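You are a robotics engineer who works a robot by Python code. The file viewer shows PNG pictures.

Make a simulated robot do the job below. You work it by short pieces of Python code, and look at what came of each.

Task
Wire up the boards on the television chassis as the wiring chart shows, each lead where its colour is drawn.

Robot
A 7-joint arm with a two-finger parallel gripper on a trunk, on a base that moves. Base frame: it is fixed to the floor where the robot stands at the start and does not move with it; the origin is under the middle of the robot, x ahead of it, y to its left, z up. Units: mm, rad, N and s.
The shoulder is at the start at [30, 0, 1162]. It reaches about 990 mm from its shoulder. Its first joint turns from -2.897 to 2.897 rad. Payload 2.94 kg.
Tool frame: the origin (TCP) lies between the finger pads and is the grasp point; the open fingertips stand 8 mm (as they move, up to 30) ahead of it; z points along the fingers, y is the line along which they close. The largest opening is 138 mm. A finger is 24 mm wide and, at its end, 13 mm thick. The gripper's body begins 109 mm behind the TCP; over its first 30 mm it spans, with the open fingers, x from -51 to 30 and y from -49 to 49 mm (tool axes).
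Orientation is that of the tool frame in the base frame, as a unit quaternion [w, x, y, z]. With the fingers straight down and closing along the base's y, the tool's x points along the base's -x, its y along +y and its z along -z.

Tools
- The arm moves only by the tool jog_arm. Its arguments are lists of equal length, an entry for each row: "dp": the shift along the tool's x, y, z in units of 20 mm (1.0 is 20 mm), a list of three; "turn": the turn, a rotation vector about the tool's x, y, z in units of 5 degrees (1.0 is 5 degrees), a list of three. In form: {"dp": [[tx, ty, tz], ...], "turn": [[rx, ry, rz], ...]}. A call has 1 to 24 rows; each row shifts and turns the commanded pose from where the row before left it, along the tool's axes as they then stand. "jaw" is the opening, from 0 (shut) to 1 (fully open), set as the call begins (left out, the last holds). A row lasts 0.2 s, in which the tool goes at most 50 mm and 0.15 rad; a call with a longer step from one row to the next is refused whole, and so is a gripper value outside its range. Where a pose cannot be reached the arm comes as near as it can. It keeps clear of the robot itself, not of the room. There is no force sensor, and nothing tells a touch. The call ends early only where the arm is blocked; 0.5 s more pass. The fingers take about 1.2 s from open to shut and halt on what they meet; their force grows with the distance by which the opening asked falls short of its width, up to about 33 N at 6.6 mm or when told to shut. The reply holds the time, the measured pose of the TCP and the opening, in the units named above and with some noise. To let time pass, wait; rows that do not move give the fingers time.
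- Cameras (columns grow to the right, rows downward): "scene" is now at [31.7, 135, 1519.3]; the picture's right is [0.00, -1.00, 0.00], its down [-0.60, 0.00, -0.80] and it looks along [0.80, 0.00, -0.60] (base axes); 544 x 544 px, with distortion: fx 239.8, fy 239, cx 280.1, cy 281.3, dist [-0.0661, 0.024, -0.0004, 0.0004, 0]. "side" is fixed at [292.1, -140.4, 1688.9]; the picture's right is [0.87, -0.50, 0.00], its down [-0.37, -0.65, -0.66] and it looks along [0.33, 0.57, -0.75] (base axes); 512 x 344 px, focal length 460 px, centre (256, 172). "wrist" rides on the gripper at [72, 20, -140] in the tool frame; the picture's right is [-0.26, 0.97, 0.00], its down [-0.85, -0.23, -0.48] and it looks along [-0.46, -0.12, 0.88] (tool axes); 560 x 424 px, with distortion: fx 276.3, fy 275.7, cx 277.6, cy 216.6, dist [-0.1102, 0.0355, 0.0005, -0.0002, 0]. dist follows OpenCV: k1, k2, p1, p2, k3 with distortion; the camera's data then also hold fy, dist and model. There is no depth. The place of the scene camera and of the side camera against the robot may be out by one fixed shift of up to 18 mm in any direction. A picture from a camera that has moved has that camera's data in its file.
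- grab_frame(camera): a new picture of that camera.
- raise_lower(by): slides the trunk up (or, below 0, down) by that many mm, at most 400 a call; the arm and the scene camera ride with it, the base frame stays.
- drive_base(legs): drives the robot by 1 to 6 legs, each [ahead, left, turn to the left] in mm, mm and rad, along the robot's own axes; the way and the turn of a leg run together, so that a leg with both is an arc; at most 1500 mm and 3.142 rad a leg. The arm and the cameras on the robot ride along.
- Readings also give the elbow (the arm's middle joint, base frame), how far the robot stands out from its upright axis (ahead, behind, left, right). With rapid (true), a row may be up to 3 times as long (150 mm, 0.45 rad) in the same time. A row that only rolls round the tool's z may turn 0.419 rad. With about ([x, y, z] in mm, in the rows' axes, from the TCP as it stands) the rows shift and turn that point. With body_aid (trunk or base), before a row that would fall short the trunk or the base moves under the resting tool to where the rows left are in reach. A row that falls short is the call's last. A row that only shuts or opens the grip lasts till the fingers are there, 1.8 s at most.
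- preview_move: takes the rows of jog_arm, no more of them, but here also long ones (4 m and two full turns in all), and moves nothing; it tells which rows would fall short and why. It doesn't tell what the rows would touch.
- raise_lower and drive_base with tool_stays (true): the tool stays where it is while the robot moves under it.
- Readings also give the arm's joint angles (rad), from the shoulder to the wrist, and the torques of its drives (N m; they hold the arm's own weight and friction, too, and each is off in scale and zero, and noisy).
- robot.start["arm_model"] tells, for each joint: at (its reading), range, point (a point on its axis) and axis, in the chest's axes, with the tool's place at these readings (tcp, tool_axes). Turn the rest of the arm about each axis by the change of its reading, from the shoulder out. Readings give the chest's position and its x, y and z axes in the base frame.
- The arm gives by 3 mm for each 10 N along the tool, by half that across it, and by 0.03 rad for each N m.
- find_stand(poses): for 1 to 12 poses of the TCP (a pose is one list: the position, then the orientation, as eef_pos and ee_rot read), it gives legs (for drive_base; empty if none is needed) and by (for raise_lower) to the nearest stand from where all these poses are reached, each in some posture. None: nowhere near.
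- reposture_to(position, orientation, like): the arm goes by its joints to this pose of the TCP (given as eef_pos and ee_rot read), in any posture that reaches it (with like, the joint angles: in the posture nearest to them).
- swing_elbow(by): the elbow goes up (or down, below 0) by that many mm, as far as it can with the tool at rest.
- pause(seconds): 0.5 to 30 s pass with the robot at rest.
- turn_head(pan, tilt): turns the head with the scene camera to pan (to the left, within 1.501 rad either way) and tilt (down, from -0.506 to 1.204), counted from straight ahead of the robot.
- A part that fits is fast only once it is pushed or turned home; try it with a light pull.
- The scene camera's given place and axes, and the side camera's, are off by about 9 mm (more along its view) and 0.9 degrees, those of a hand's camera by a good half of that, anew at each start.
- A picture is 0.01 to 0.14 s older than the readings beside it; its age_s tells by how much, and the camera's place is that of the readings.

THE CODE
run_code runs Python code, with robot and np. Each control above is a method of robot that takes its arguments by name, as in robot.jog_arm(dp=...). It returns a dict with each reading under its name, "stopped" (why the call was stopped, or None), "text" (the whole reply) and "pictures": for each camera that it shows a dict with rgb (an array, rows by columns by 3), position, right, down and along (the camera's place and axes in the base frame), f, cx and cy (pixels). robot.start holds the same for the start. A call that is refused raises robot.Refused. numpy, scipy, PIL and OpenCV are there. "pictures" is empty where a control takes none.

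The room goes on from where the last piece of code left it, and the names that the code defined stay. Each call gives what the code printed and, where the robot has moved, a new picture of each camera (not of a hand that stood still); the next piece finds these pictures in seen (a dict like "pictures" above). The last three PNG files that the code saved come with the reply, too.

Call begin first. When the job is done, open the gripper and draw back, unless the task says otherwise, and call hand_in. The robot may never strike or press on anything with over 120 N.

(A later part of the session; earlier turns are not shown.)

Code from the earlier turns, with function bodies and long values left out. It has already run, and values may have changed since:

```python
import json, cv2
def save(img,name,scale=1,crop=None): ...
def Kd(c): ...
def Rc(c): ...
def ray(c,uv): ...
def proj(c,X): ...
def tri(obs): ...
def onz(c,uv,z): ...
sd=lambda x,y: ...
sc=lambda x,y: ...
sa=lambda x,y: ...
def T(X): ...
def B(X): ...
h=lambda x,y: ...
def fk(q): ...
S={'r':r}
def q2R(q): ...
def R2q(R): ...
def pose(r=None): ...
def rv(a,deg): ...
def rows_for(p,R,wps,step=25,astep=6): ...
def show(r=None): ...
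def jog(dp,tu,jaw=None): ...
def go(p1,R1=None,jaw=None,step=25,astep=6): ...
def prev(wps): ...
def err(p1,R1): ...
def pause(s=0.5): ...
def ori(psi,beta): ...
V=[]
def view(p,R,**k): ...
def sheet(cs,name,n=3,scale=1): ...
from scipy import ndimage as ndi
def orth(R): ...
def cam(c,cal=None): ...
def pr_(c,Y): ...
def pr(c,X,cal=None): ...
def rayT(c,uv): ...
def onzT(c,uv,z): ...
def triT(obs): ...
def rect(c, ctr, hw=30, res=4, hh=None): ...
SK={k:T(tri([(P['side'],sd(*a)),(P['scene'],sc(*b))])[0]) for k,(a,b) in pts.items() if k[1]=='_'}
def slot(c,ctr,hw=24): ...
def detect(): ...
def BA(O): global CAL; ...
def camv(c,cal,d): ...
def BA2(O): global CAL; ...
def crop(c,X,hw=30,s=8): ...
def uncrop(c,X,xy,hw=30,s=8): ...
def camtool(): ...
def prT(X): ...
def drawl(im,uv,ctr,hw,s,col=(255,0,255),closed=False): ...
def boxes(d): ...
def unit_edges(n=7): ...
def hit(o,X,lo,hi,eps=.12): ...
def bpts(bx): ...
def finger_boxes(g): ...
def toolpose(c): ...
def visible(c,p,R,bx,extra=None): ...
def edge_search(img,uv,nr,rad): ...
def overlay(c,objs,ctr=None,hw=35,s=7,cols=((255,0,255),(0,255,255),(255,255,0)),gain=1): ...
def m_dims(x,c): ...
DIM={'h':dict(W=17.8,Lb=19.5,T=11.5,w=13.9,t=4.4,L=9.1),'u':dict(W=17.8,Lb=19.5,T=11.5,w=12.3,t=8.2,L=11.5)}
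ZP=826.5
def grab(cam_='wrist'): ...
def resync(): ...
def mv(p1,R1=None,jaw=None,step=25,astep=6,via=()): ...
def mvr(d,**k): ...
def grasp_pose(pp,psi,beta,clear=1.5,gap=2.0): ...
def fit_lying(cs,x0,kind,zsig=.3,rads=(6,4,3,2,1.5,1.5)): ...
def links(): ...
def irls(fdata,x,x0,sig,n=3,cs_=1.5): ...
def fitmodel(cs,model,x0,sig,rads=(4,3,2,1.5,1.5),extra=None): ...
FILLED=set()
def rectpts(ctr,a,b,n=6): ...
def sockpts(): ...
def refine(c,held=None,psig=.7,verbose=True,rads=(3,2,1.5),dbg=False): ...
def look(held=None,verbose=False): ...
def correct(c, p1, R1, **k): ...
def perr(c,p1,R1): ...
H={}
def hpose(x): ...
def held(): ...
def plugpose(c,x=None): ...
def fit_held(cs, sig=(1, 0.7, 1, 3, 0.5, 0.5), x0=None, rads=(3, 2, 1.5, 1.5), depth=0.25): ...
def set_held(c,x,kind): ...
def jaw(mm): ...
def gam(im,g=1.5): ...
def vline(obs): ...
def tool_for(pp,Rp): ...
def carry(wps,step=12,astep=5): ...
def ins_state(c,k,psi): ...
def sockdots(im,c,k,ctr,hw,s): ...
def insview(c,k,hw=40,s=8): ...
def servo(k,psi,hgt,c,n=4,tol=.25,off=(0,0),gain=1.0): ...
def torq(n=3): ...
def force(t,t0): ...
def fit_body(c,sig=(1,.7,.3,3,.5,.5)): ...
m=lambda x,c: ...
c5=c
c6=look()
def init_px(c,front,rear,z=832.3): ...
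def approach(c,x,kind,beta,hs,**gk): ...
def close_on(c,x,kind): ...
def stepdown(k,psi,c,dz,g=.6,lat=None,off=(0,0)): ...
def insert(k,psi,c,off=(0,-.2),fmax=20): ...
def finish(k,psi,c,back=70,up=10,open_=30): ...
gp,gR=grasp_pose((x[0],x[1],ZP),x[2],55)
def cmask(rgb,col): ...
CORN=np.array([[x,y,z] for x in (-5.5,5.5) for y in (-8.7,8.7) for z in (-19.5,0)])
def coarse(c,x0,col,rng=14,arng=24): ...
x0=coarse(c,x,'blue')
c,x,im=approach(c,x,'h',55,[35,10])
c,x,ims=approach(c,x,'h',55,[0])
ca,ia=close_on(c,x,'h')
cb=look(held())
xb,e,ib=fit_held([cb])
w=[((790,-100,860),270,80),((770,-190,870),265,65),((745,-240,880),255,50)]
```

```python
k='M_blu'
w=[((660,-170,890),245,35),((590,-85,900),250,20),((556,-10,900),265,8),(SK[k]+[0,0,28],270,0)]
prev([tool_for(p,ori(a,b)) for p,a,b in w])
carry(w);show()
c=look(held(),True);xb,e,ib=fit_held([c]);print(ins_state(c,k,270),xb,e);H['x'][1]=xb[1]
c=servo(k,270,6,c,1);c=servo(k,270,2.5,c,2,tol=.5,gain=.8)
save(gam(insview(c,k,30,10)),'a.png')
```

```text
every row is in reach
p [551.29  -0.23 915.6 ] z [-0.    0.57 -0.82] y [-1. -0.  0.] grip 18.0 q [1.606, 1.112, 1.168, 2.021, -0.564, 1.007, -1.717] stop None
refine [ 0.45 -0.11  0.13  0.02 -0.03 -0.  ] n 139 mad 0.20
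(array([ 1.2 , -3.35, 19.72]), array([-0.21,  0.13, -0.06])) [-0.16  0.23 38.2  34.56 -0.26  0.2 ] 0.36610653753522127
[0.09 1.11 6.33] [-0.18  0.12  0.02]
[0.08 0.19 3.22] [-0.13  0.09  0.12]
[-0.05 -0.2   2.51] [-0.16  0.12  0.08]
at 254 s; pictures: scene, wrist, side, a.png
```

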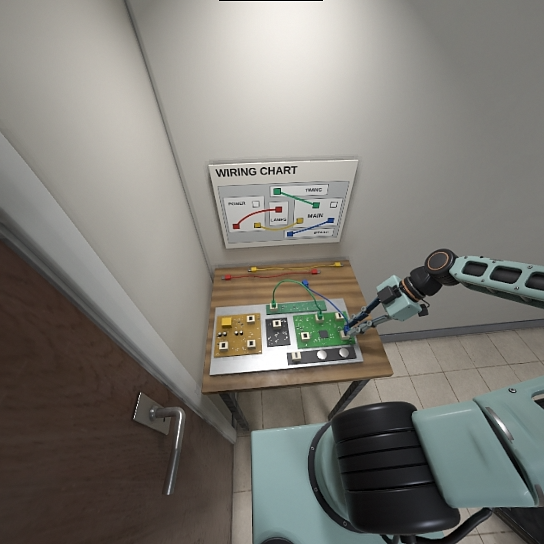

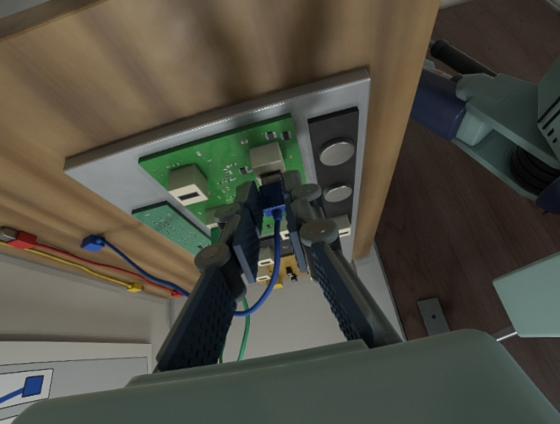

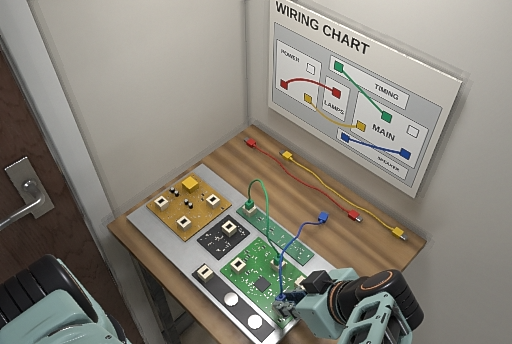

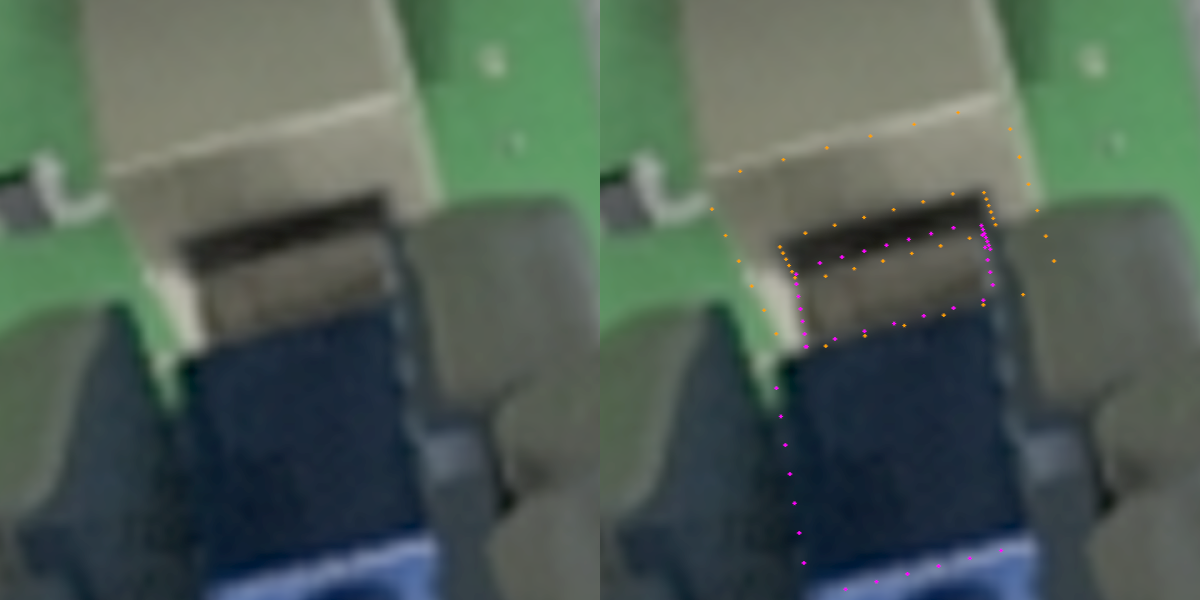

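```python
c,ok,ims=insert(k,270,c);print(ok);sheet(ims,'a.png',6)
if ok:
    sheet(finish(k,270,c),'b.png',2)
```

```text
tip [-0.17 -0.91  1.32] cmd [-1.31  2.31  0.24] ang [-0.17  0.06  0.  ] F [ 0.   0.1 -0.2] grip 18.0
tip [-0.24 -0.62  0.46] cmd [-1.21  2.74 -1.06] ang [-0.16  0.1   0.04] F [ 0.1  0.3 -0.1] grip 18.0
tip [-0.6   0.03 -0.93] cmd [-1.06  2.99 -2.36] ang [-0.26  0.11 -0.04] F [-0.7 -2.3  0.7] grip 18.0
tip [-0.5  -0.25 -1.88] cmd [-0.7   2.86 -3.66] ang [-0.2   0.03  0.02] F [-0.3 -2.2  2.4] grip 18.0
tip [-0.6  -0.7  -2.07] cmd [-0.7   2.86 -5.16] ang [-0.17  0.07  0.09] F [-0.3 -2.3  4. ] grip 18.0
LARGE ERR (array([ 0.83, -3.68,  5.75]), array([-0.18,  0.02, -0.07]))
tip [-0.47 -0.25 -3.01] cmd [-0.7   2.86 -6.66] ang [-0.13  0.06 -0.04] F [-0.4 -2.   5.8] grip 18.0
LARGE ERR (array([ 0.83, -3.68,  6.75]), array([-0.  ,  0.02, -0.15]))
tip [-0.65 -0.75 -3.13] cmd [-0.7   2.86 -8.16] ang [-0.12  0.13 -0.04] F [-0.4 -2.1  8.1] grip 18.0
tip [-0.02  0.16 -5.02] cmd [-0.7   2.86 -9.66] ang [0.11 0.17 0.05] F [-1.6 -1.8 11.3] grip 18.0
LARGE ERR (array([ 0.55, -3.91,  5.25]), array([ 0.06,  0.07, -0.06]))
tip [-0.19 -0.4  -6.52] cmd [ -0.7    2.86 -11.16] ang [ 0.1  -0.02 -0.04] F [-0.1 -1.4  9.2] grip 18.0
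tip [-0.31 -0.56 -8.14] cmd [ -0.7    2.86 -12.66] ang [ 0.13  0.07 -0.05] F [ 0.  -1.5  9.3] grip 18.0
LARGE ERR (array([-0.42, -2.92,  4.55]), array([-0.  ,  0.02, -0.15]))
tip [-0.16 -0.32 -8.86] cmd [ -0.7    2.86 -14.16] ang [ 0.21  0.02 -0.02] F [-0.1 -1.6 11.1] grip 18.0
LARGE ERR (array([-0.44, -3.01,  5.85]), array([ 0.22, -0.09, -0.18]))
tip [-0.    0.25 -9.11] cmd [ -0.7    2.86 -15.66] ang [ 0.37  0.02 -0.11] F [-0.2 -1.6 17. ] grip 18.0
True
LARGE ERR (array([-0.47, -3.11,  6.85]), array([ 0.39, -0.13, -0.1 ]))
tip [ 0.02  0.28 -9.13] cmd [ -0.7    2.86 -16.66] ang [ 0.36  0.02 -0.12] F [-0.3 -1.7 17. ] grip 18.0
tip [-0.04  0.01 -8.46] cmd [-0.7   2.86 -7.13] ang [-0.43  0.07  0.05] F [ -0.5  -1.5 -10.5] grip 18.0
LARGE ERR (array([ 0.5 , -2.97,  4.02]), array([0.01, 0.13, 0.05]))
tip [-0.24 -0.52 -8.07] cmd [ -0.7    2.86 -12.13] ang [0.08 0.1  0.09] F [-1.2 -0.8  7. ] grip 18.0
jaw 29.6
seat offset (array([0.27, 0.03, 0.72]), np.float64(0.42787803623782095))
at 291 s; pictures: scene, wrist, side, a.png, b.png
```

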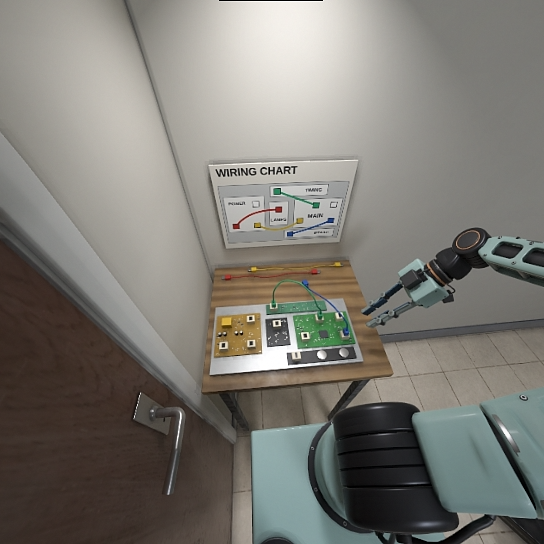

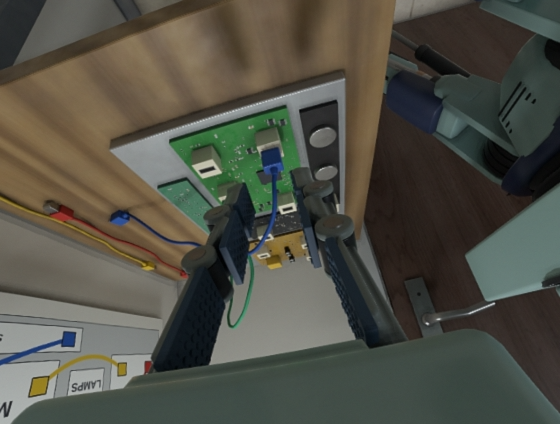

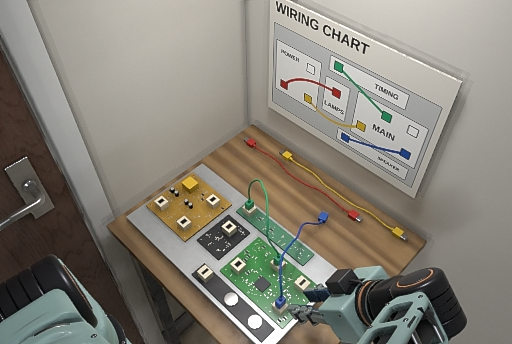

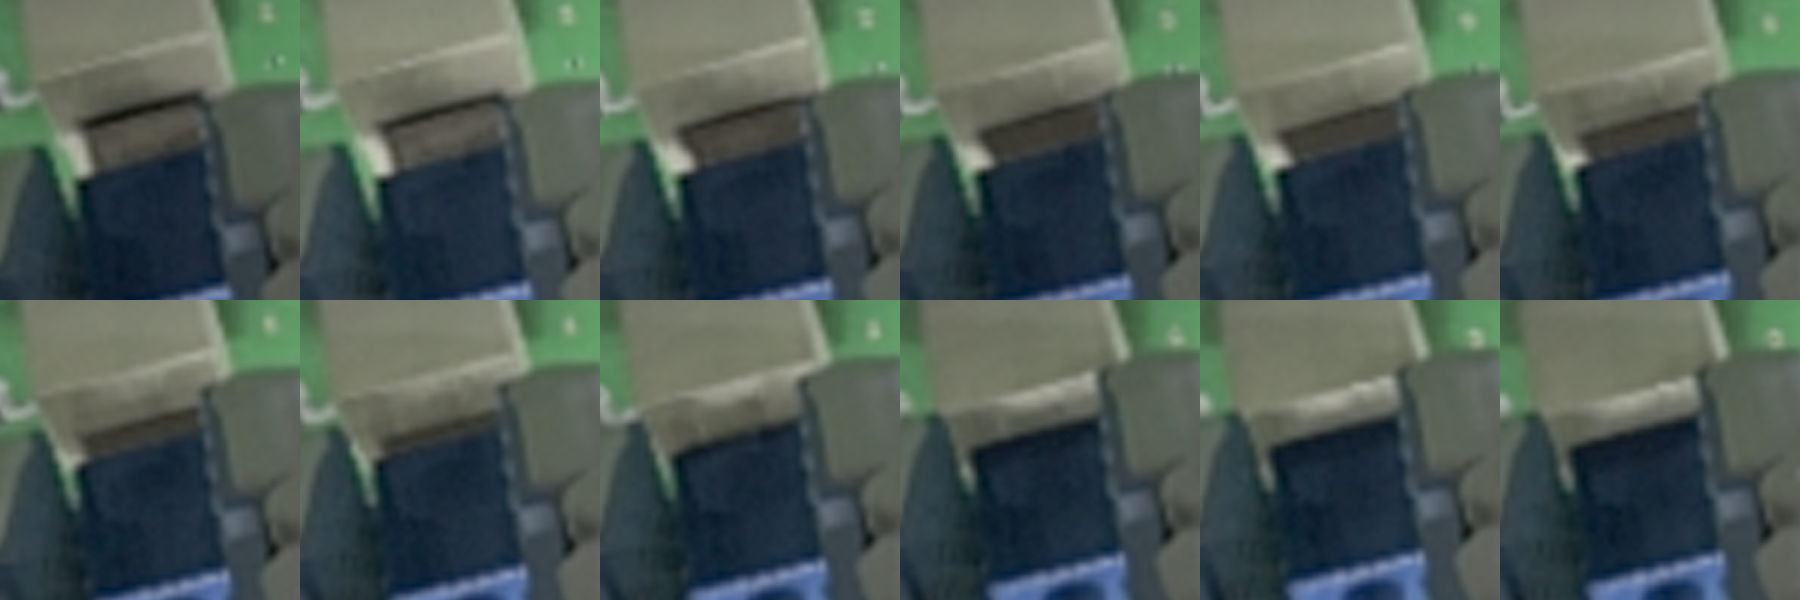

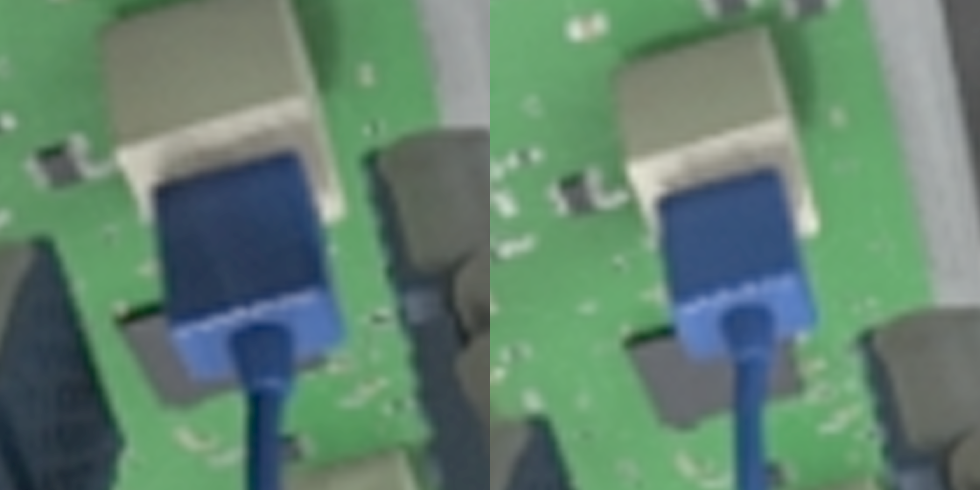

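```python
def repress(k,psi,zoff=.7,fpush=17):
    tp,tR=tool_for(SK[k]+[0,0,zoff],ori(psi,0));c=look()
    correct(c,tp-tR[:,2]*12,tR,step=12);c=look();correct(c,tp,tR,step=4);c=look();print(perr(c,tp,tR))
    S['t0']=torq();jaw(22);print('grip',jaw(0));c=look(held())
    for i in range(7):
        c=stepdown(k,psi,c,1.5,lat=(0,0))
        if c['F'][2]>fpush:break
    return c
def release(k,psi,c,back=70,up=10,open_=30):
    c=stepdown(k,psi,c,(c['cz'][2]-c['d'][2])*.55,lat=(0,0))
    print('jaw',jaw(open_));FILLED.add(k);p_,R_=S['cmd']
    mv(p_-R_[:,2]*25+[0,0,2],step=8);c3=look()
    mv(p_-R_[:,2]*back+[0,0,up],step=15);c4=look()
    m=lambda x,c:(SK[k]+x[:3],ori(psi,0),boxes(DIM['h'])[:1])
    print('seat offset',fitmodel([c3,c4],m,np.zeros(3),[.2,.2,3]))
    return [gam(crop(a,SK[k]+[0,0,8],35,7)) for a in (c3,c4)]
def finish(k,psi,c,**kw):
    z=c['d'][2];z0=c['cz'][2]
    c=stepdown(k,psi,c,z0-(z+0.3),lat=(0,0))     # light pull
    if c['F'][2]>-1.5: c=stepdown(k,psi,c,-1,lat=(0,0))
    c=stepdown(k,psi,c,(c['cz'][2]-z0)/2,lat=(0,0))
    c=stepdown(k,psi,c,c['cz'][2]-z0+1,lat=(0,0))  # press home again
    return release(k,psi,c,**kw)
c=repress(k,270)
sheet(release(k,270,c),'a.png',2)
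```

```text
(array([ 0.32, -0.93, -0.75]), array([0.16, 0.11, 0.05]))
grip 18.1
tip [ 0.3  -0.9  -8.91] cmd [ -0.39   2.7  -12.82] ang [ 0.19 -0.37  0.  ] F [-0.2 -0.2  3.5] grip 18.1
LARGE ERR (array([-0.36, -2.96,  5.19]), array([ 0.15, -0.22,  0.18]))
tip [ 0.52 -0.68 -9.27] cmd [ -0.39   2.7  -14.32] ang [ 0.37 -0.52  0.16] F [-0.3  0.2  9.2] grip 18.1
LARGE ERR (array([ 1.45, -2.42,  7.29]), array([ 0.3 , -0.24,  0.18]))
tip [  0.69  -0.13 -10.06] cmd [ -0.39   2.7  -15.82] ang [ 0.54 -0.5   0.18] F [-0.5  0.2 11.5] grip 18.0
LARGE ERR (array([ 1.23, -2.46,  8.39]), array([ 0.47, -0.29,  0.26]))
tip [ 0.15 -0.72 -9.91] cmd [ -0.39   2.7  -17.32] ang [ 0.73 -0.53  0.1 ] F [-0.8  0.4 16.9] grip 18.0
LARGE ERR (array([ 1.11, -2.53,  9.79]), array([ 0.55, -0.27,  0.43]))
tip [  0.17  -0.48 -10.2 ] cmd [ -0.39   2.7  -18.82] ang [ 0.83 -0.63  0.09] F [-0.5  0.3 20.6] grip 18.0
tip [  0.27  -0.26 -10.26] cmd [ -0.39   2.7  -14.08] ang [ 0.31 -0.48  0.09] F [-0.   0.5  5.6] grip 18.0
jaw 29.9
seat offset (array([ 0.14,  0.03, -0.05]), np.float64(0.443108441995383))
at 314 s; pictures: scene, wrist, side, a.png
```

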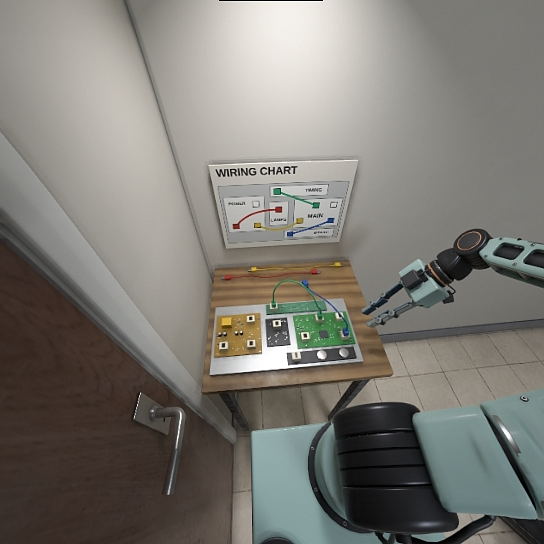

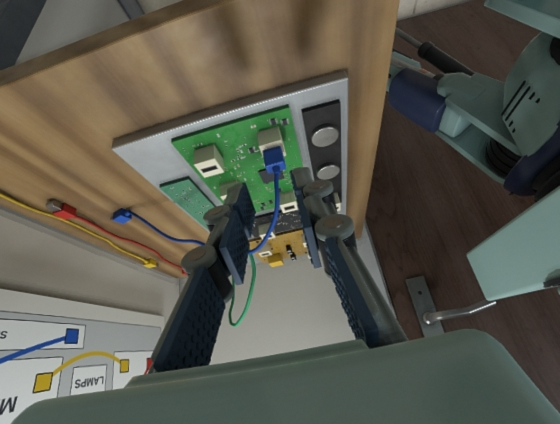

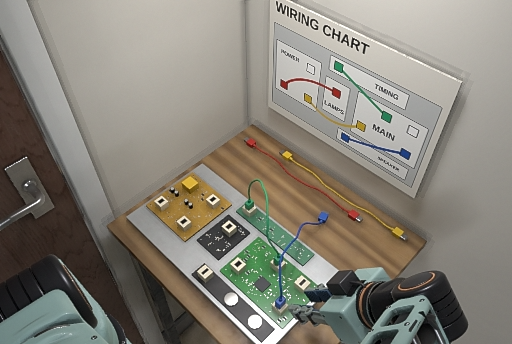

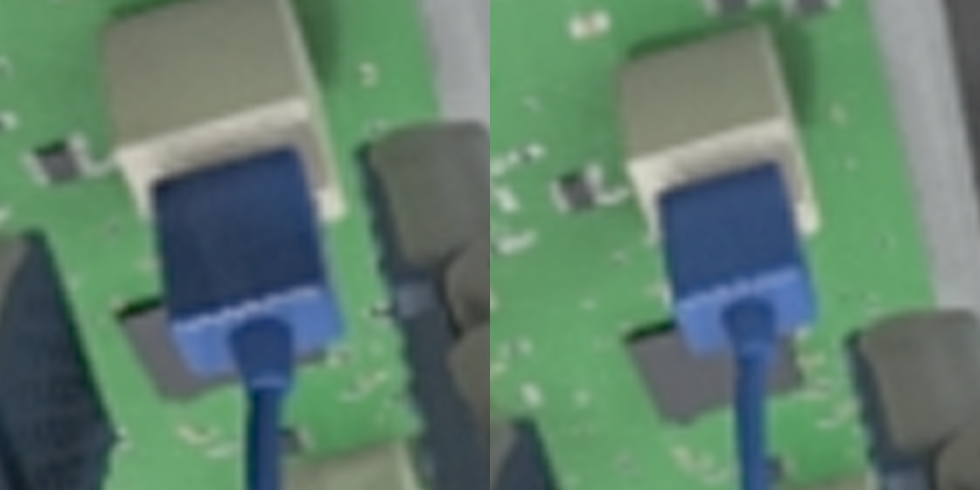

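```python
mv((600,-60,1030),ori(250,-10));mv((760,60,1020),ori(200,5));c8=look();save(c8['rgb'],'a.png',2)
mv((790,160,960),ori(170,5));c9=look();save(c9['rgb'],'b.png',2);show()
```

```text
LARGE ERR (array([ 1.36, -4.34,  2.3 ]), array([-0.45,  0.49, -0.18]))
p [790.37 155.02 961.8 ] z [-0.09  0.01 -1.  ] y [ 0.17  0.98 -0.01] grip 29.9 q [0.346, 0.866, 0.623, 1.37, -0.485, 1.155, 0.52] stop None
at 320 s; pictures: scene, wrist, side, a.png, b.png
```

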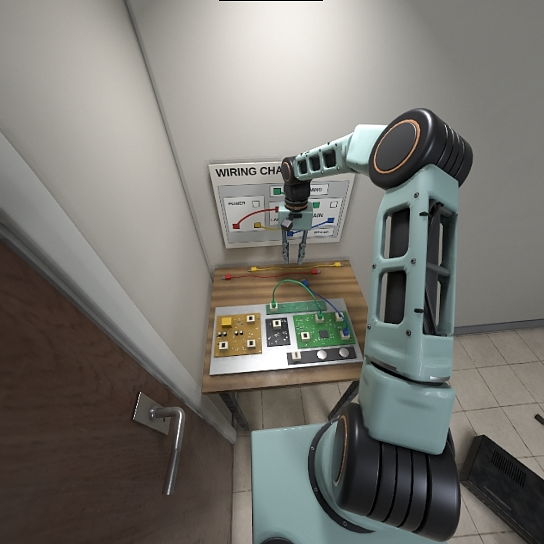

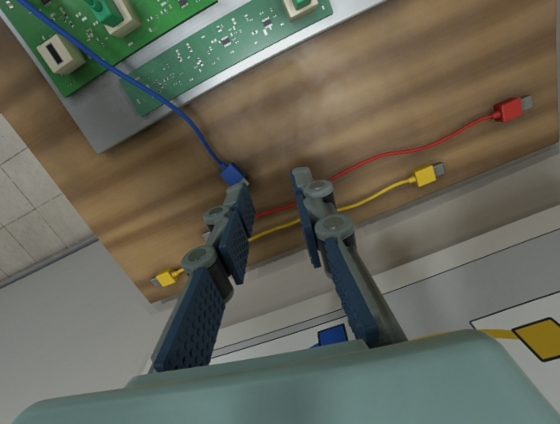

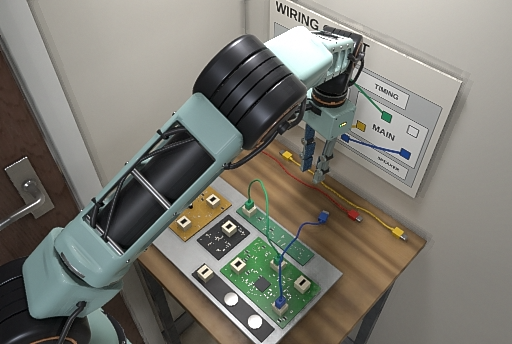

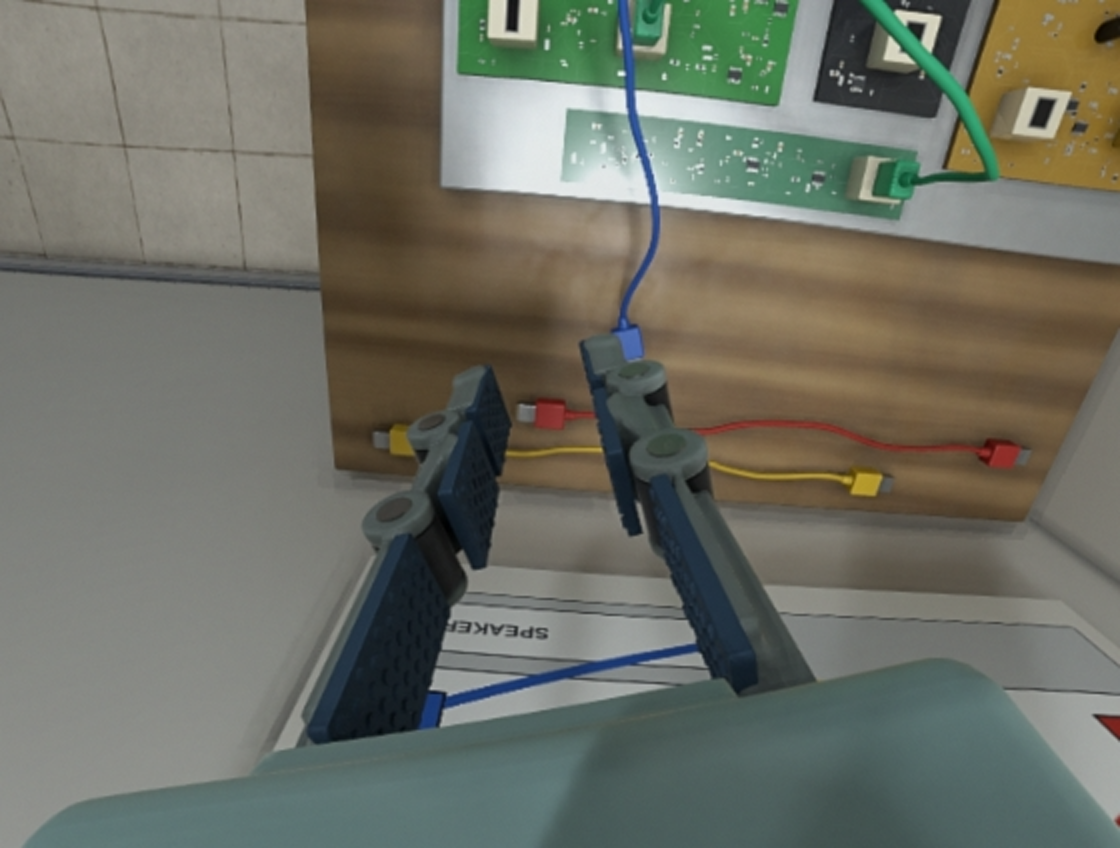

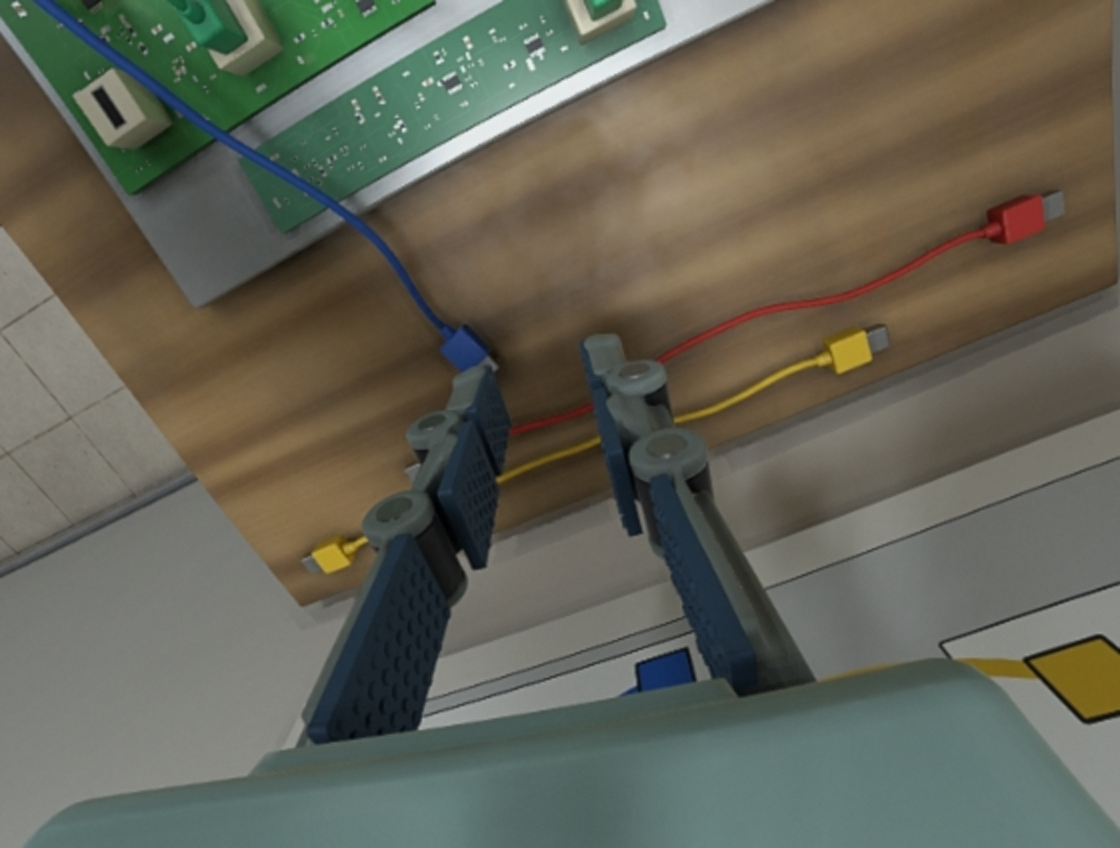

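```python
resync()
x0=init_px(c9,(239,182),(227,168));print(x0)
def top_pose(x,flip=True,clear=1.5,beta=0):
    ctr=np.array([x[0],x[1],ZP])-ori(x[2],90)[:,2]*10;R=ori(x[2]+(180 if flip else 0),beta)
    F=np.array([ctr[0],ctr[1],820.5+clear+12*abs(np.sin(np.radians(beta)))]);return F-29.5*R[:,2],R
tp,tR=top_pose(x0);mv(tp+[0,0,60],tR,jaw=36);c=look();show()
x0=coarse(c,x0,'blue');x,e,ims=fit_lying([c,c9],x0,'h',rads=(3,2,1.5,1.5));print(x,e);sheet(ims,'a.png',2)
```

```text
[792.98 109.46  12.37]
p [782.4  107.94 911.7 ] z [ 0.01  0.   -1.  ] y [-0.21  0.98  0.  ] grip 36.0 q [0.496, 0.89, 0.677, 1.548, -0.646, 0.932, 0.18] stop None
[792.7  108.58  16.93 826.73] 0.3962803374094324
at 323 s; pictures: scene, wrist, side, a.png
```

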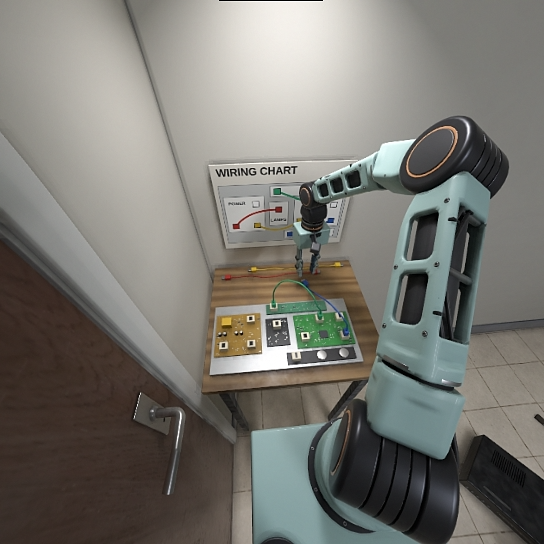

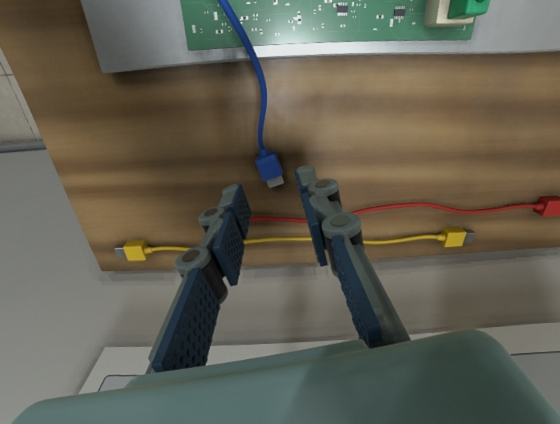

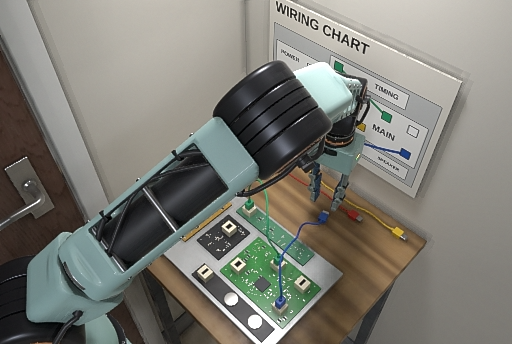

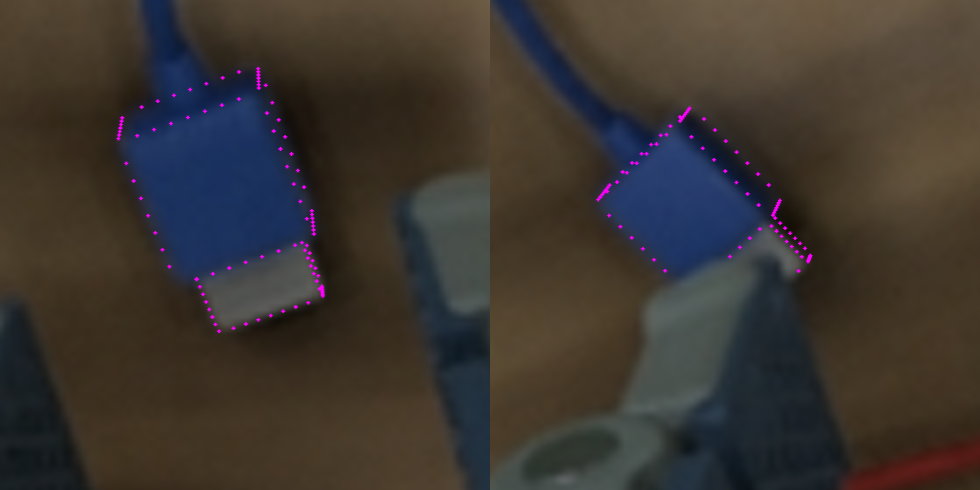

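```python
tp,tR=top_pose(x);correct(c,tp+[0,0,15],tR,step=12);c=look();correct(c,tp,tR,step=4);c=look();print(perr(c,tp,tR))
jaw(22);print(jaw(0));p_,R_=S['cmd'];dp_=p_-tp
x1=np.array([785,15,50.]);tp1,tR1=top_pose(x1)
mv(tp1+dp_+[0,0,12],tR1,via=[(p_+[0,0,12],R_)],step=10,astep=4)
mv(tp1+dp_+[0,0,.3],step=4);print(jaw(34));mvr([0,0,50],step=12);c=look();c10=c
x0=coarse(c,x1,'blue');x,e,ims=fit_lying([c],x0,'h',rads=(3,2,1.5,1.5));print(x,e);sheet(ims,'a.png',1)
```

```text
(array([ 0.81,  0.72, -0.65]), array([ 0.18,  0.15, -0.11]))
17.8
34.0
[784.56  14.32  48.35 826.52] 0.2332145299945567
at 334 s; pictures: scene, wrist, side, a.png
```

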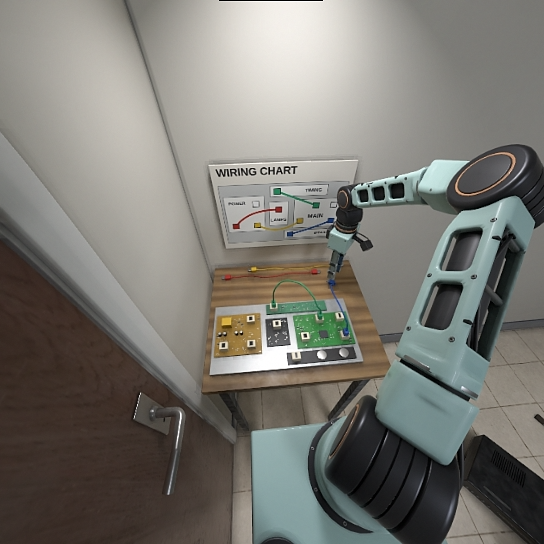

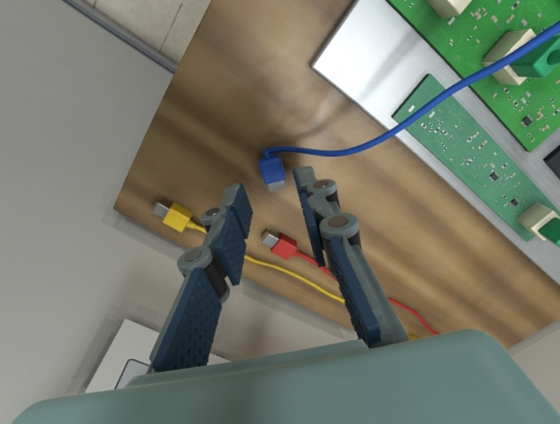

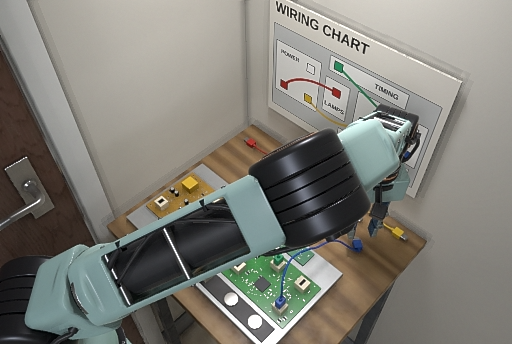

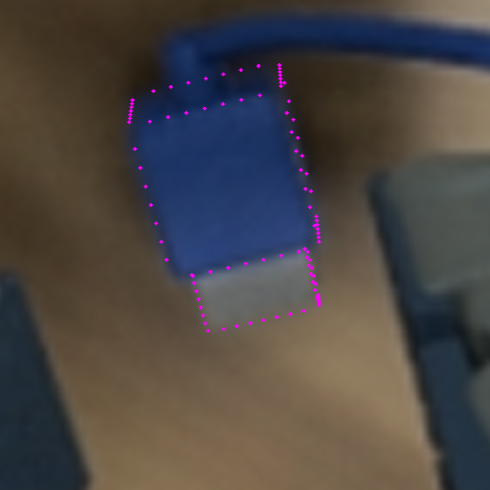

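```python
gp,gR=grasp_pose((x[0],x[1],ZP),x[2],55)
w=[((780,0,970),ori(230,0)),((780,0,970),ori(140,0)),((780,0,970),ori(70,15)),(gp+[0,0,100],gR)]
prev(w+[(gp,gR)])
mv(*w[0]);mv(*w[1]);c11=look();mv(*w[3],via=[w[2]],jaw=32);c=look();show();print(links()[0])
save(c11['rgb'],'a.png',2);save(c['rgb'],'b.png',2)
```

```text
every row is in reach
p [763.82  -6.97 947.3 ] z [ 0.55  0.61 -0.57] y [ 0.75 -0.67 -0.  ] grip 31.6 q [1.271, 1.03, 0.822, 1.784, 0.517, 0.604, 1.107] stop None
[[ 225.68  133.49 1022.1 ]
 [ 225.68  133.49 1162.1 ]
 [ 253.14   45.06 1217.73]
 [ 344.69 -165.28 1327.5 ]
 [ 440.95 -186.94 1264.35]
 [ 615.01 -173.03 1102.7 ]
 [ 653.32 -130.17 1062.77]]
at 343 s; pictures: scene, wrist, side, a.png, b.png
```

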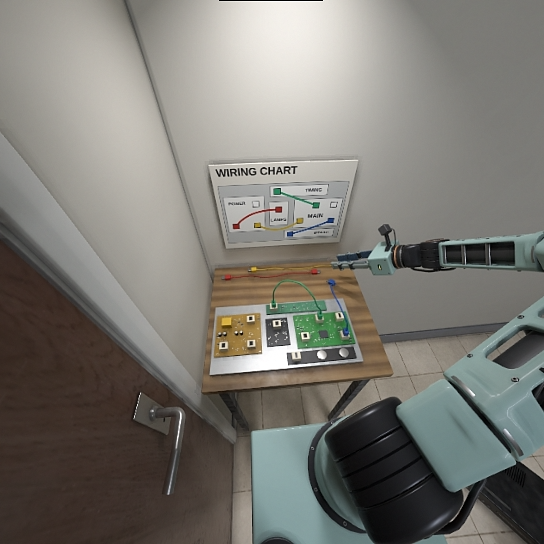

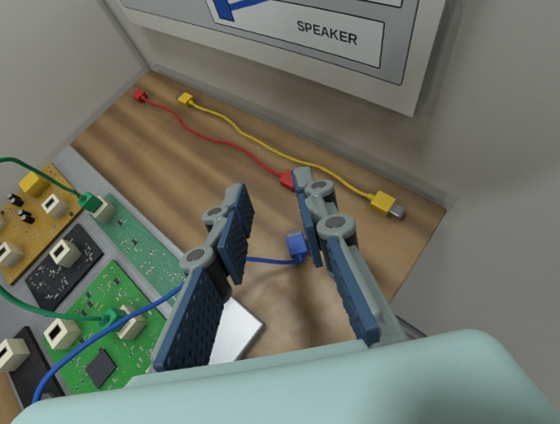

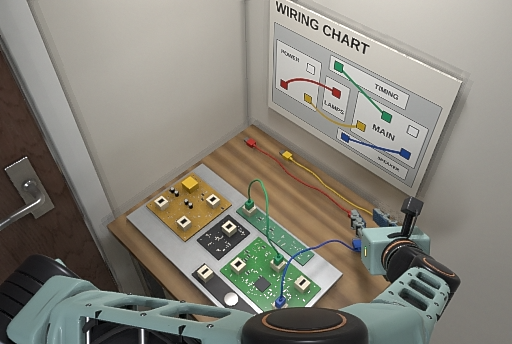

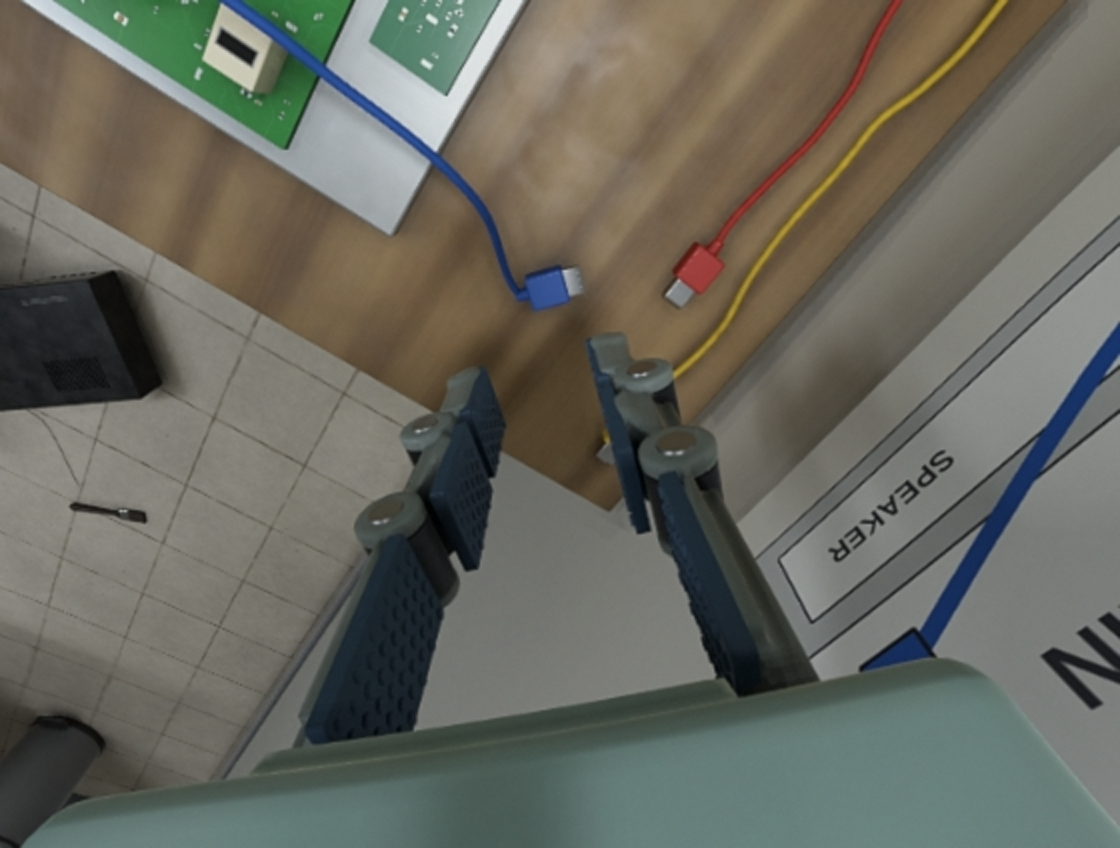

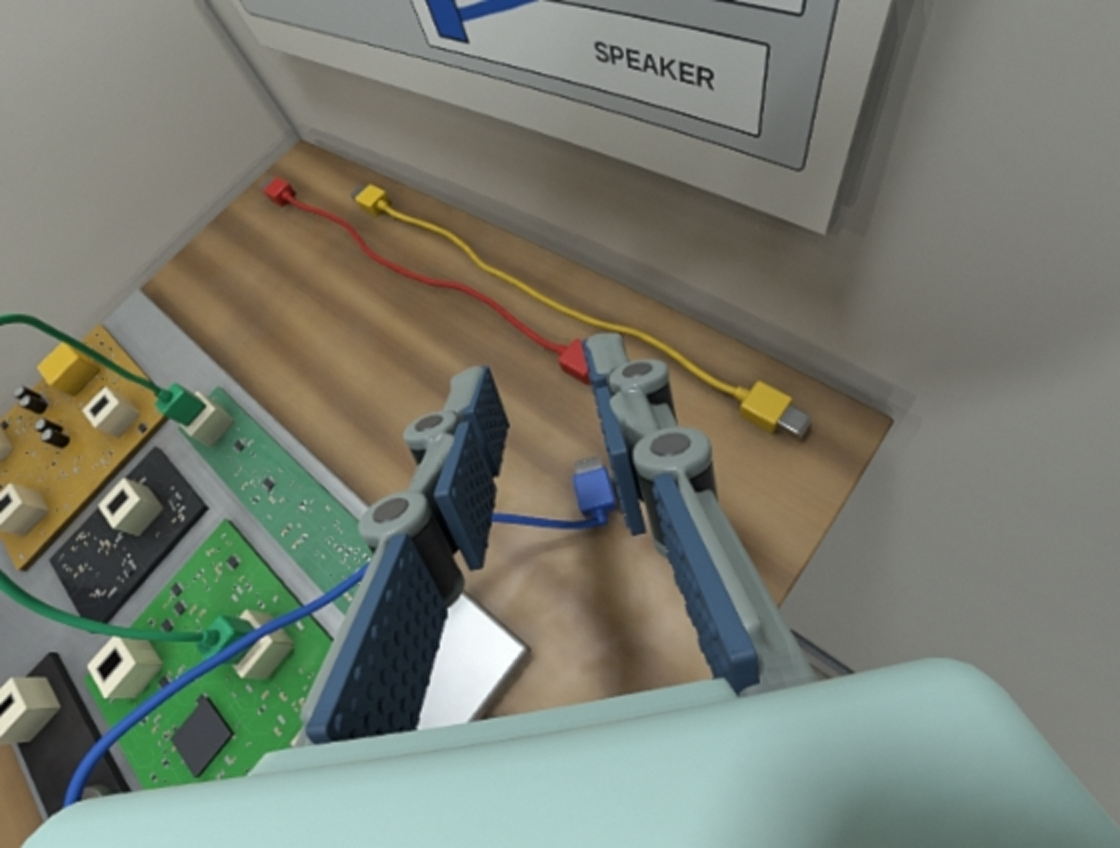

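```python
def cable3d(ca_,pxs,others,col,zs=np.arange(821,1020,.5)):
    ds=[cv2.distanceTransform((~cmask(o['rgb'],col)).astype(np.uint8),cv2.DIST_L2,3)-cv2.distanceTransform(cmask(o['rgb'],col).astype(np.uint8),cv2.DIST_L2,3) for o in others];out=[]
    for p in pxs:
        X=np.array([onzT(ca_,p,z) for z in zs]);sc_=0
        for o,d in zip(others,ds):
            uv=pr(o,X);sc_=sc_+ndi.map_coordinates(d,[uv[:,1],uv[:,0]],order=1,cval=30)
        out.append(np.r_[X[sc_.argmin()],sc_.min()])
    return np.array(out)
Xc=cable3d(c11,[(258,146),(253,135),(248,121),(242,105),(230,89),(200,66),(160,35)],[c10,c],'blue')
print(Xc);print((Xc[:,:3]-[x[0],x[1],ZP])@ori(x[2],90))
```

```text
[[765.86  -3.02 831.    -5.84]
 [755.05   5.25 838.5   -3.82]
 [743.39  17.   855.    -3.58]
 [731.89  28.09 870.     3.48]
 [717.92  34.6  879.5   24.92]
 [693.53  38.23 895.5    3.6 ]
 [665.06  41.81 907.    -5.68]]
[[   4.5    -2.44  -25.39]
 [  12.    -16.02  -26.38]
 [  28.5   -32.54  -25.36]
 [  43.5   -48.51  -24.71]
 [  53.    -63.27  -29.13]
 [  69.    -83.9   -42.63]
 [  80.5  -107.55  -58.88]]
at 343 s; pictures: none, as the robot has not moved
```

```python
def top_move(x,x1,col,kind,flip=True,beta=0,via=(),lift=12,up=50,open_=34):
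    tp,tR=top_pose(x,flip,beta=beta);c=look();correct(c,tp+[0,0,40],tR,jaw=open_);c=look()
    x,e,i0=fit_lying([c],coarse(c,x,col,6,8),kind,rads=(3,2,1.5,1.5));print('from',x,e)
    tp,tR=top_pose(x,flip,beta=beta);correct(c,tp+[0,0,12],tR,step=12);c=look();correct(c,tp,tR,step=4);c=look();print(perr(c,tp,tR))
    jaw(22);g=jaw(0);print('grip',g)
    if not 16.5<g<19.5: raise RuntimeError('bad grip')
    p_,R_=S['cmd'];dp_=p_-tp;tp1,tR1=top_pose(x1,flip,beta=beta)
    vv=[top_pose(v,flip,beta=beta) for v in via]
    mv(tp1+dp_+[0,0,lift],tR1,via=[(p_+[0,0,lift],R_)]+[(a+dp_+[0,0,lift],b) for a,b in vv],step=10,astep=4)
    mv(tp1+dp_+[0,0,.3],step=4);jaw(open_);mvr([0,0,up],step=12);c=look()
    x,e,i1=fit_lying([c],coarse(c,x1,col),kind,rads=(3,2,1.5,1.5));print('to',x,e);return c,x,i0+i1
mv((780,0,970),ori(228,0),via=[((780,0,970),ori(70,15)),((780,0,970),ori(140,0))])
c,x,ims=top_move(x,np.array([800,-68,-22.]),'blue','h');sheet(ims,'a.png',2);show()
```

```text
from [784.29  14.07  48.4  826.5 ] 0.2956897347345081
(array([ 0.57, -0.77,  0.29]), array([ 0.18, -0.02,  0.21]))
grip 17.7
to [801.17 -68.02 -22.01 826.42] 0.32696080585339005
p [791.8  -65.48 901.9 ] z [ 0.    0.01 -1.  ] y [0.37 0.93 0.01] grip 34.0 q [0.663, 0.96, 0.543, 1.344, -0.524, 0.977, 0.365] stop None
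at 366 s; pictures: scene, wrist, side, a.png
```

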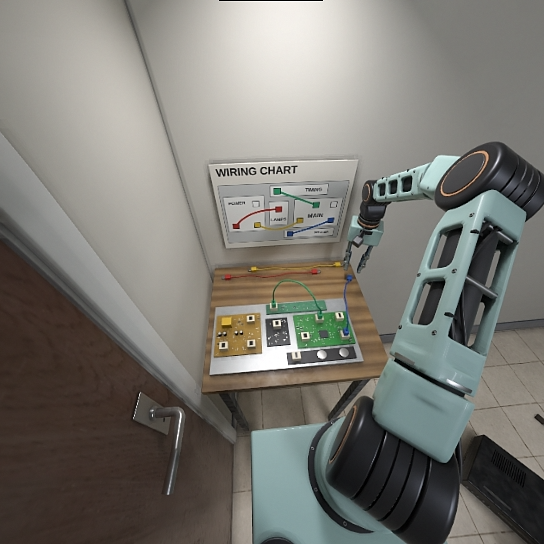

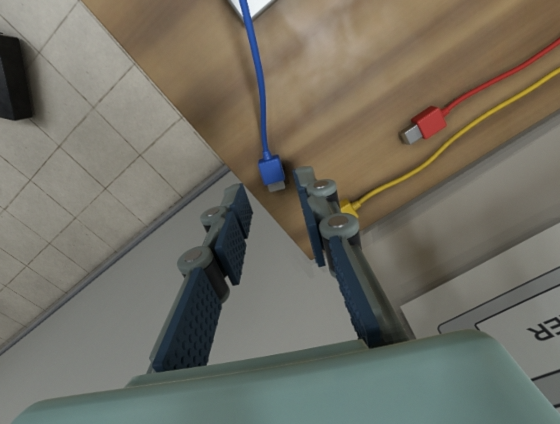

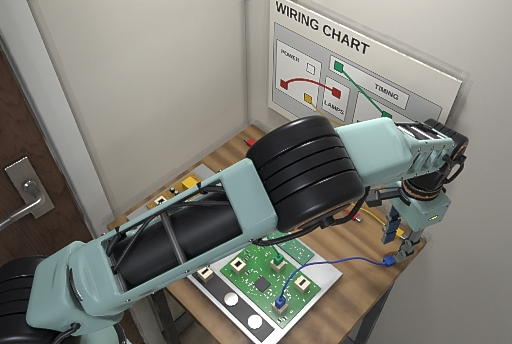

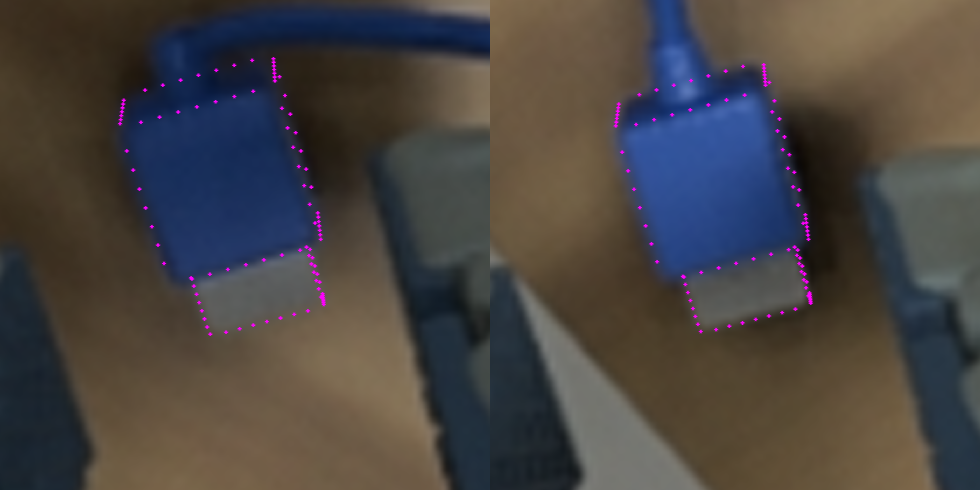

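```python
gp,gR=grasp_pose((x[0],x[1],ZP),x[2],55)
w=[((770,-60,1000),ori(150,0)),((770,-60,1000),ori(70,10)),((770,-60,1000),ori(10,30)),(gp+[0,0,130],gR)]
prev(w+[(gp,gR)])
for a in w: mv(*a,jaw=32);show()
c=look();print(links()[0])
```

```text
every row is in reach
p [768.65 -56.15 997.9 ] z [ 0.  0. -1.] y [0.5  0.87 0.  ] grip 32.5 q [0.705, 0.761, 0.578, 1.417, -0.435, 1.091, 0.469] stop None
p [769.44 -59.28 998.  ] z [ 0.06  0.17 -0.98] y [ 0.94 -0.34 -0.  ] grip 32.5 q [0.653, 0.733, 0.36, 1.395, -0.065, 1.056, 1.576] stop None
p [769.46 -58.46 996.9 ] z [ 0.49  0.09 -0.86] y [ 0.17 -0.98 -0.01] grip 32.5 q [0.771, 0.508, 0.349, 1.901, 0.433, 0.374, 2.098] stop None
p [772.12 -54.11 977.8 ] z [ 0.76 -0.3  -0.57] y [-0.37 -0.93 -0.  ] grip 32.5 q [1.091, 0.778, 0.902, 2.288, 0.476, -0.803, 2.316] stop None
[[ 226.44  133.6  1021.9 ]
 [ 226.44  133.6  1161.9 ]
 [ 261.35   66.39 1238.94]
 [ 373.58  -91.45 1403.75]
 [ 454.32  -64.94 1323.12]
 [ 565.17   26.88 1133.65]
 [ 618.4     5.71 1093.42]]
at 375 s; pictures: scene, wrist, side
```

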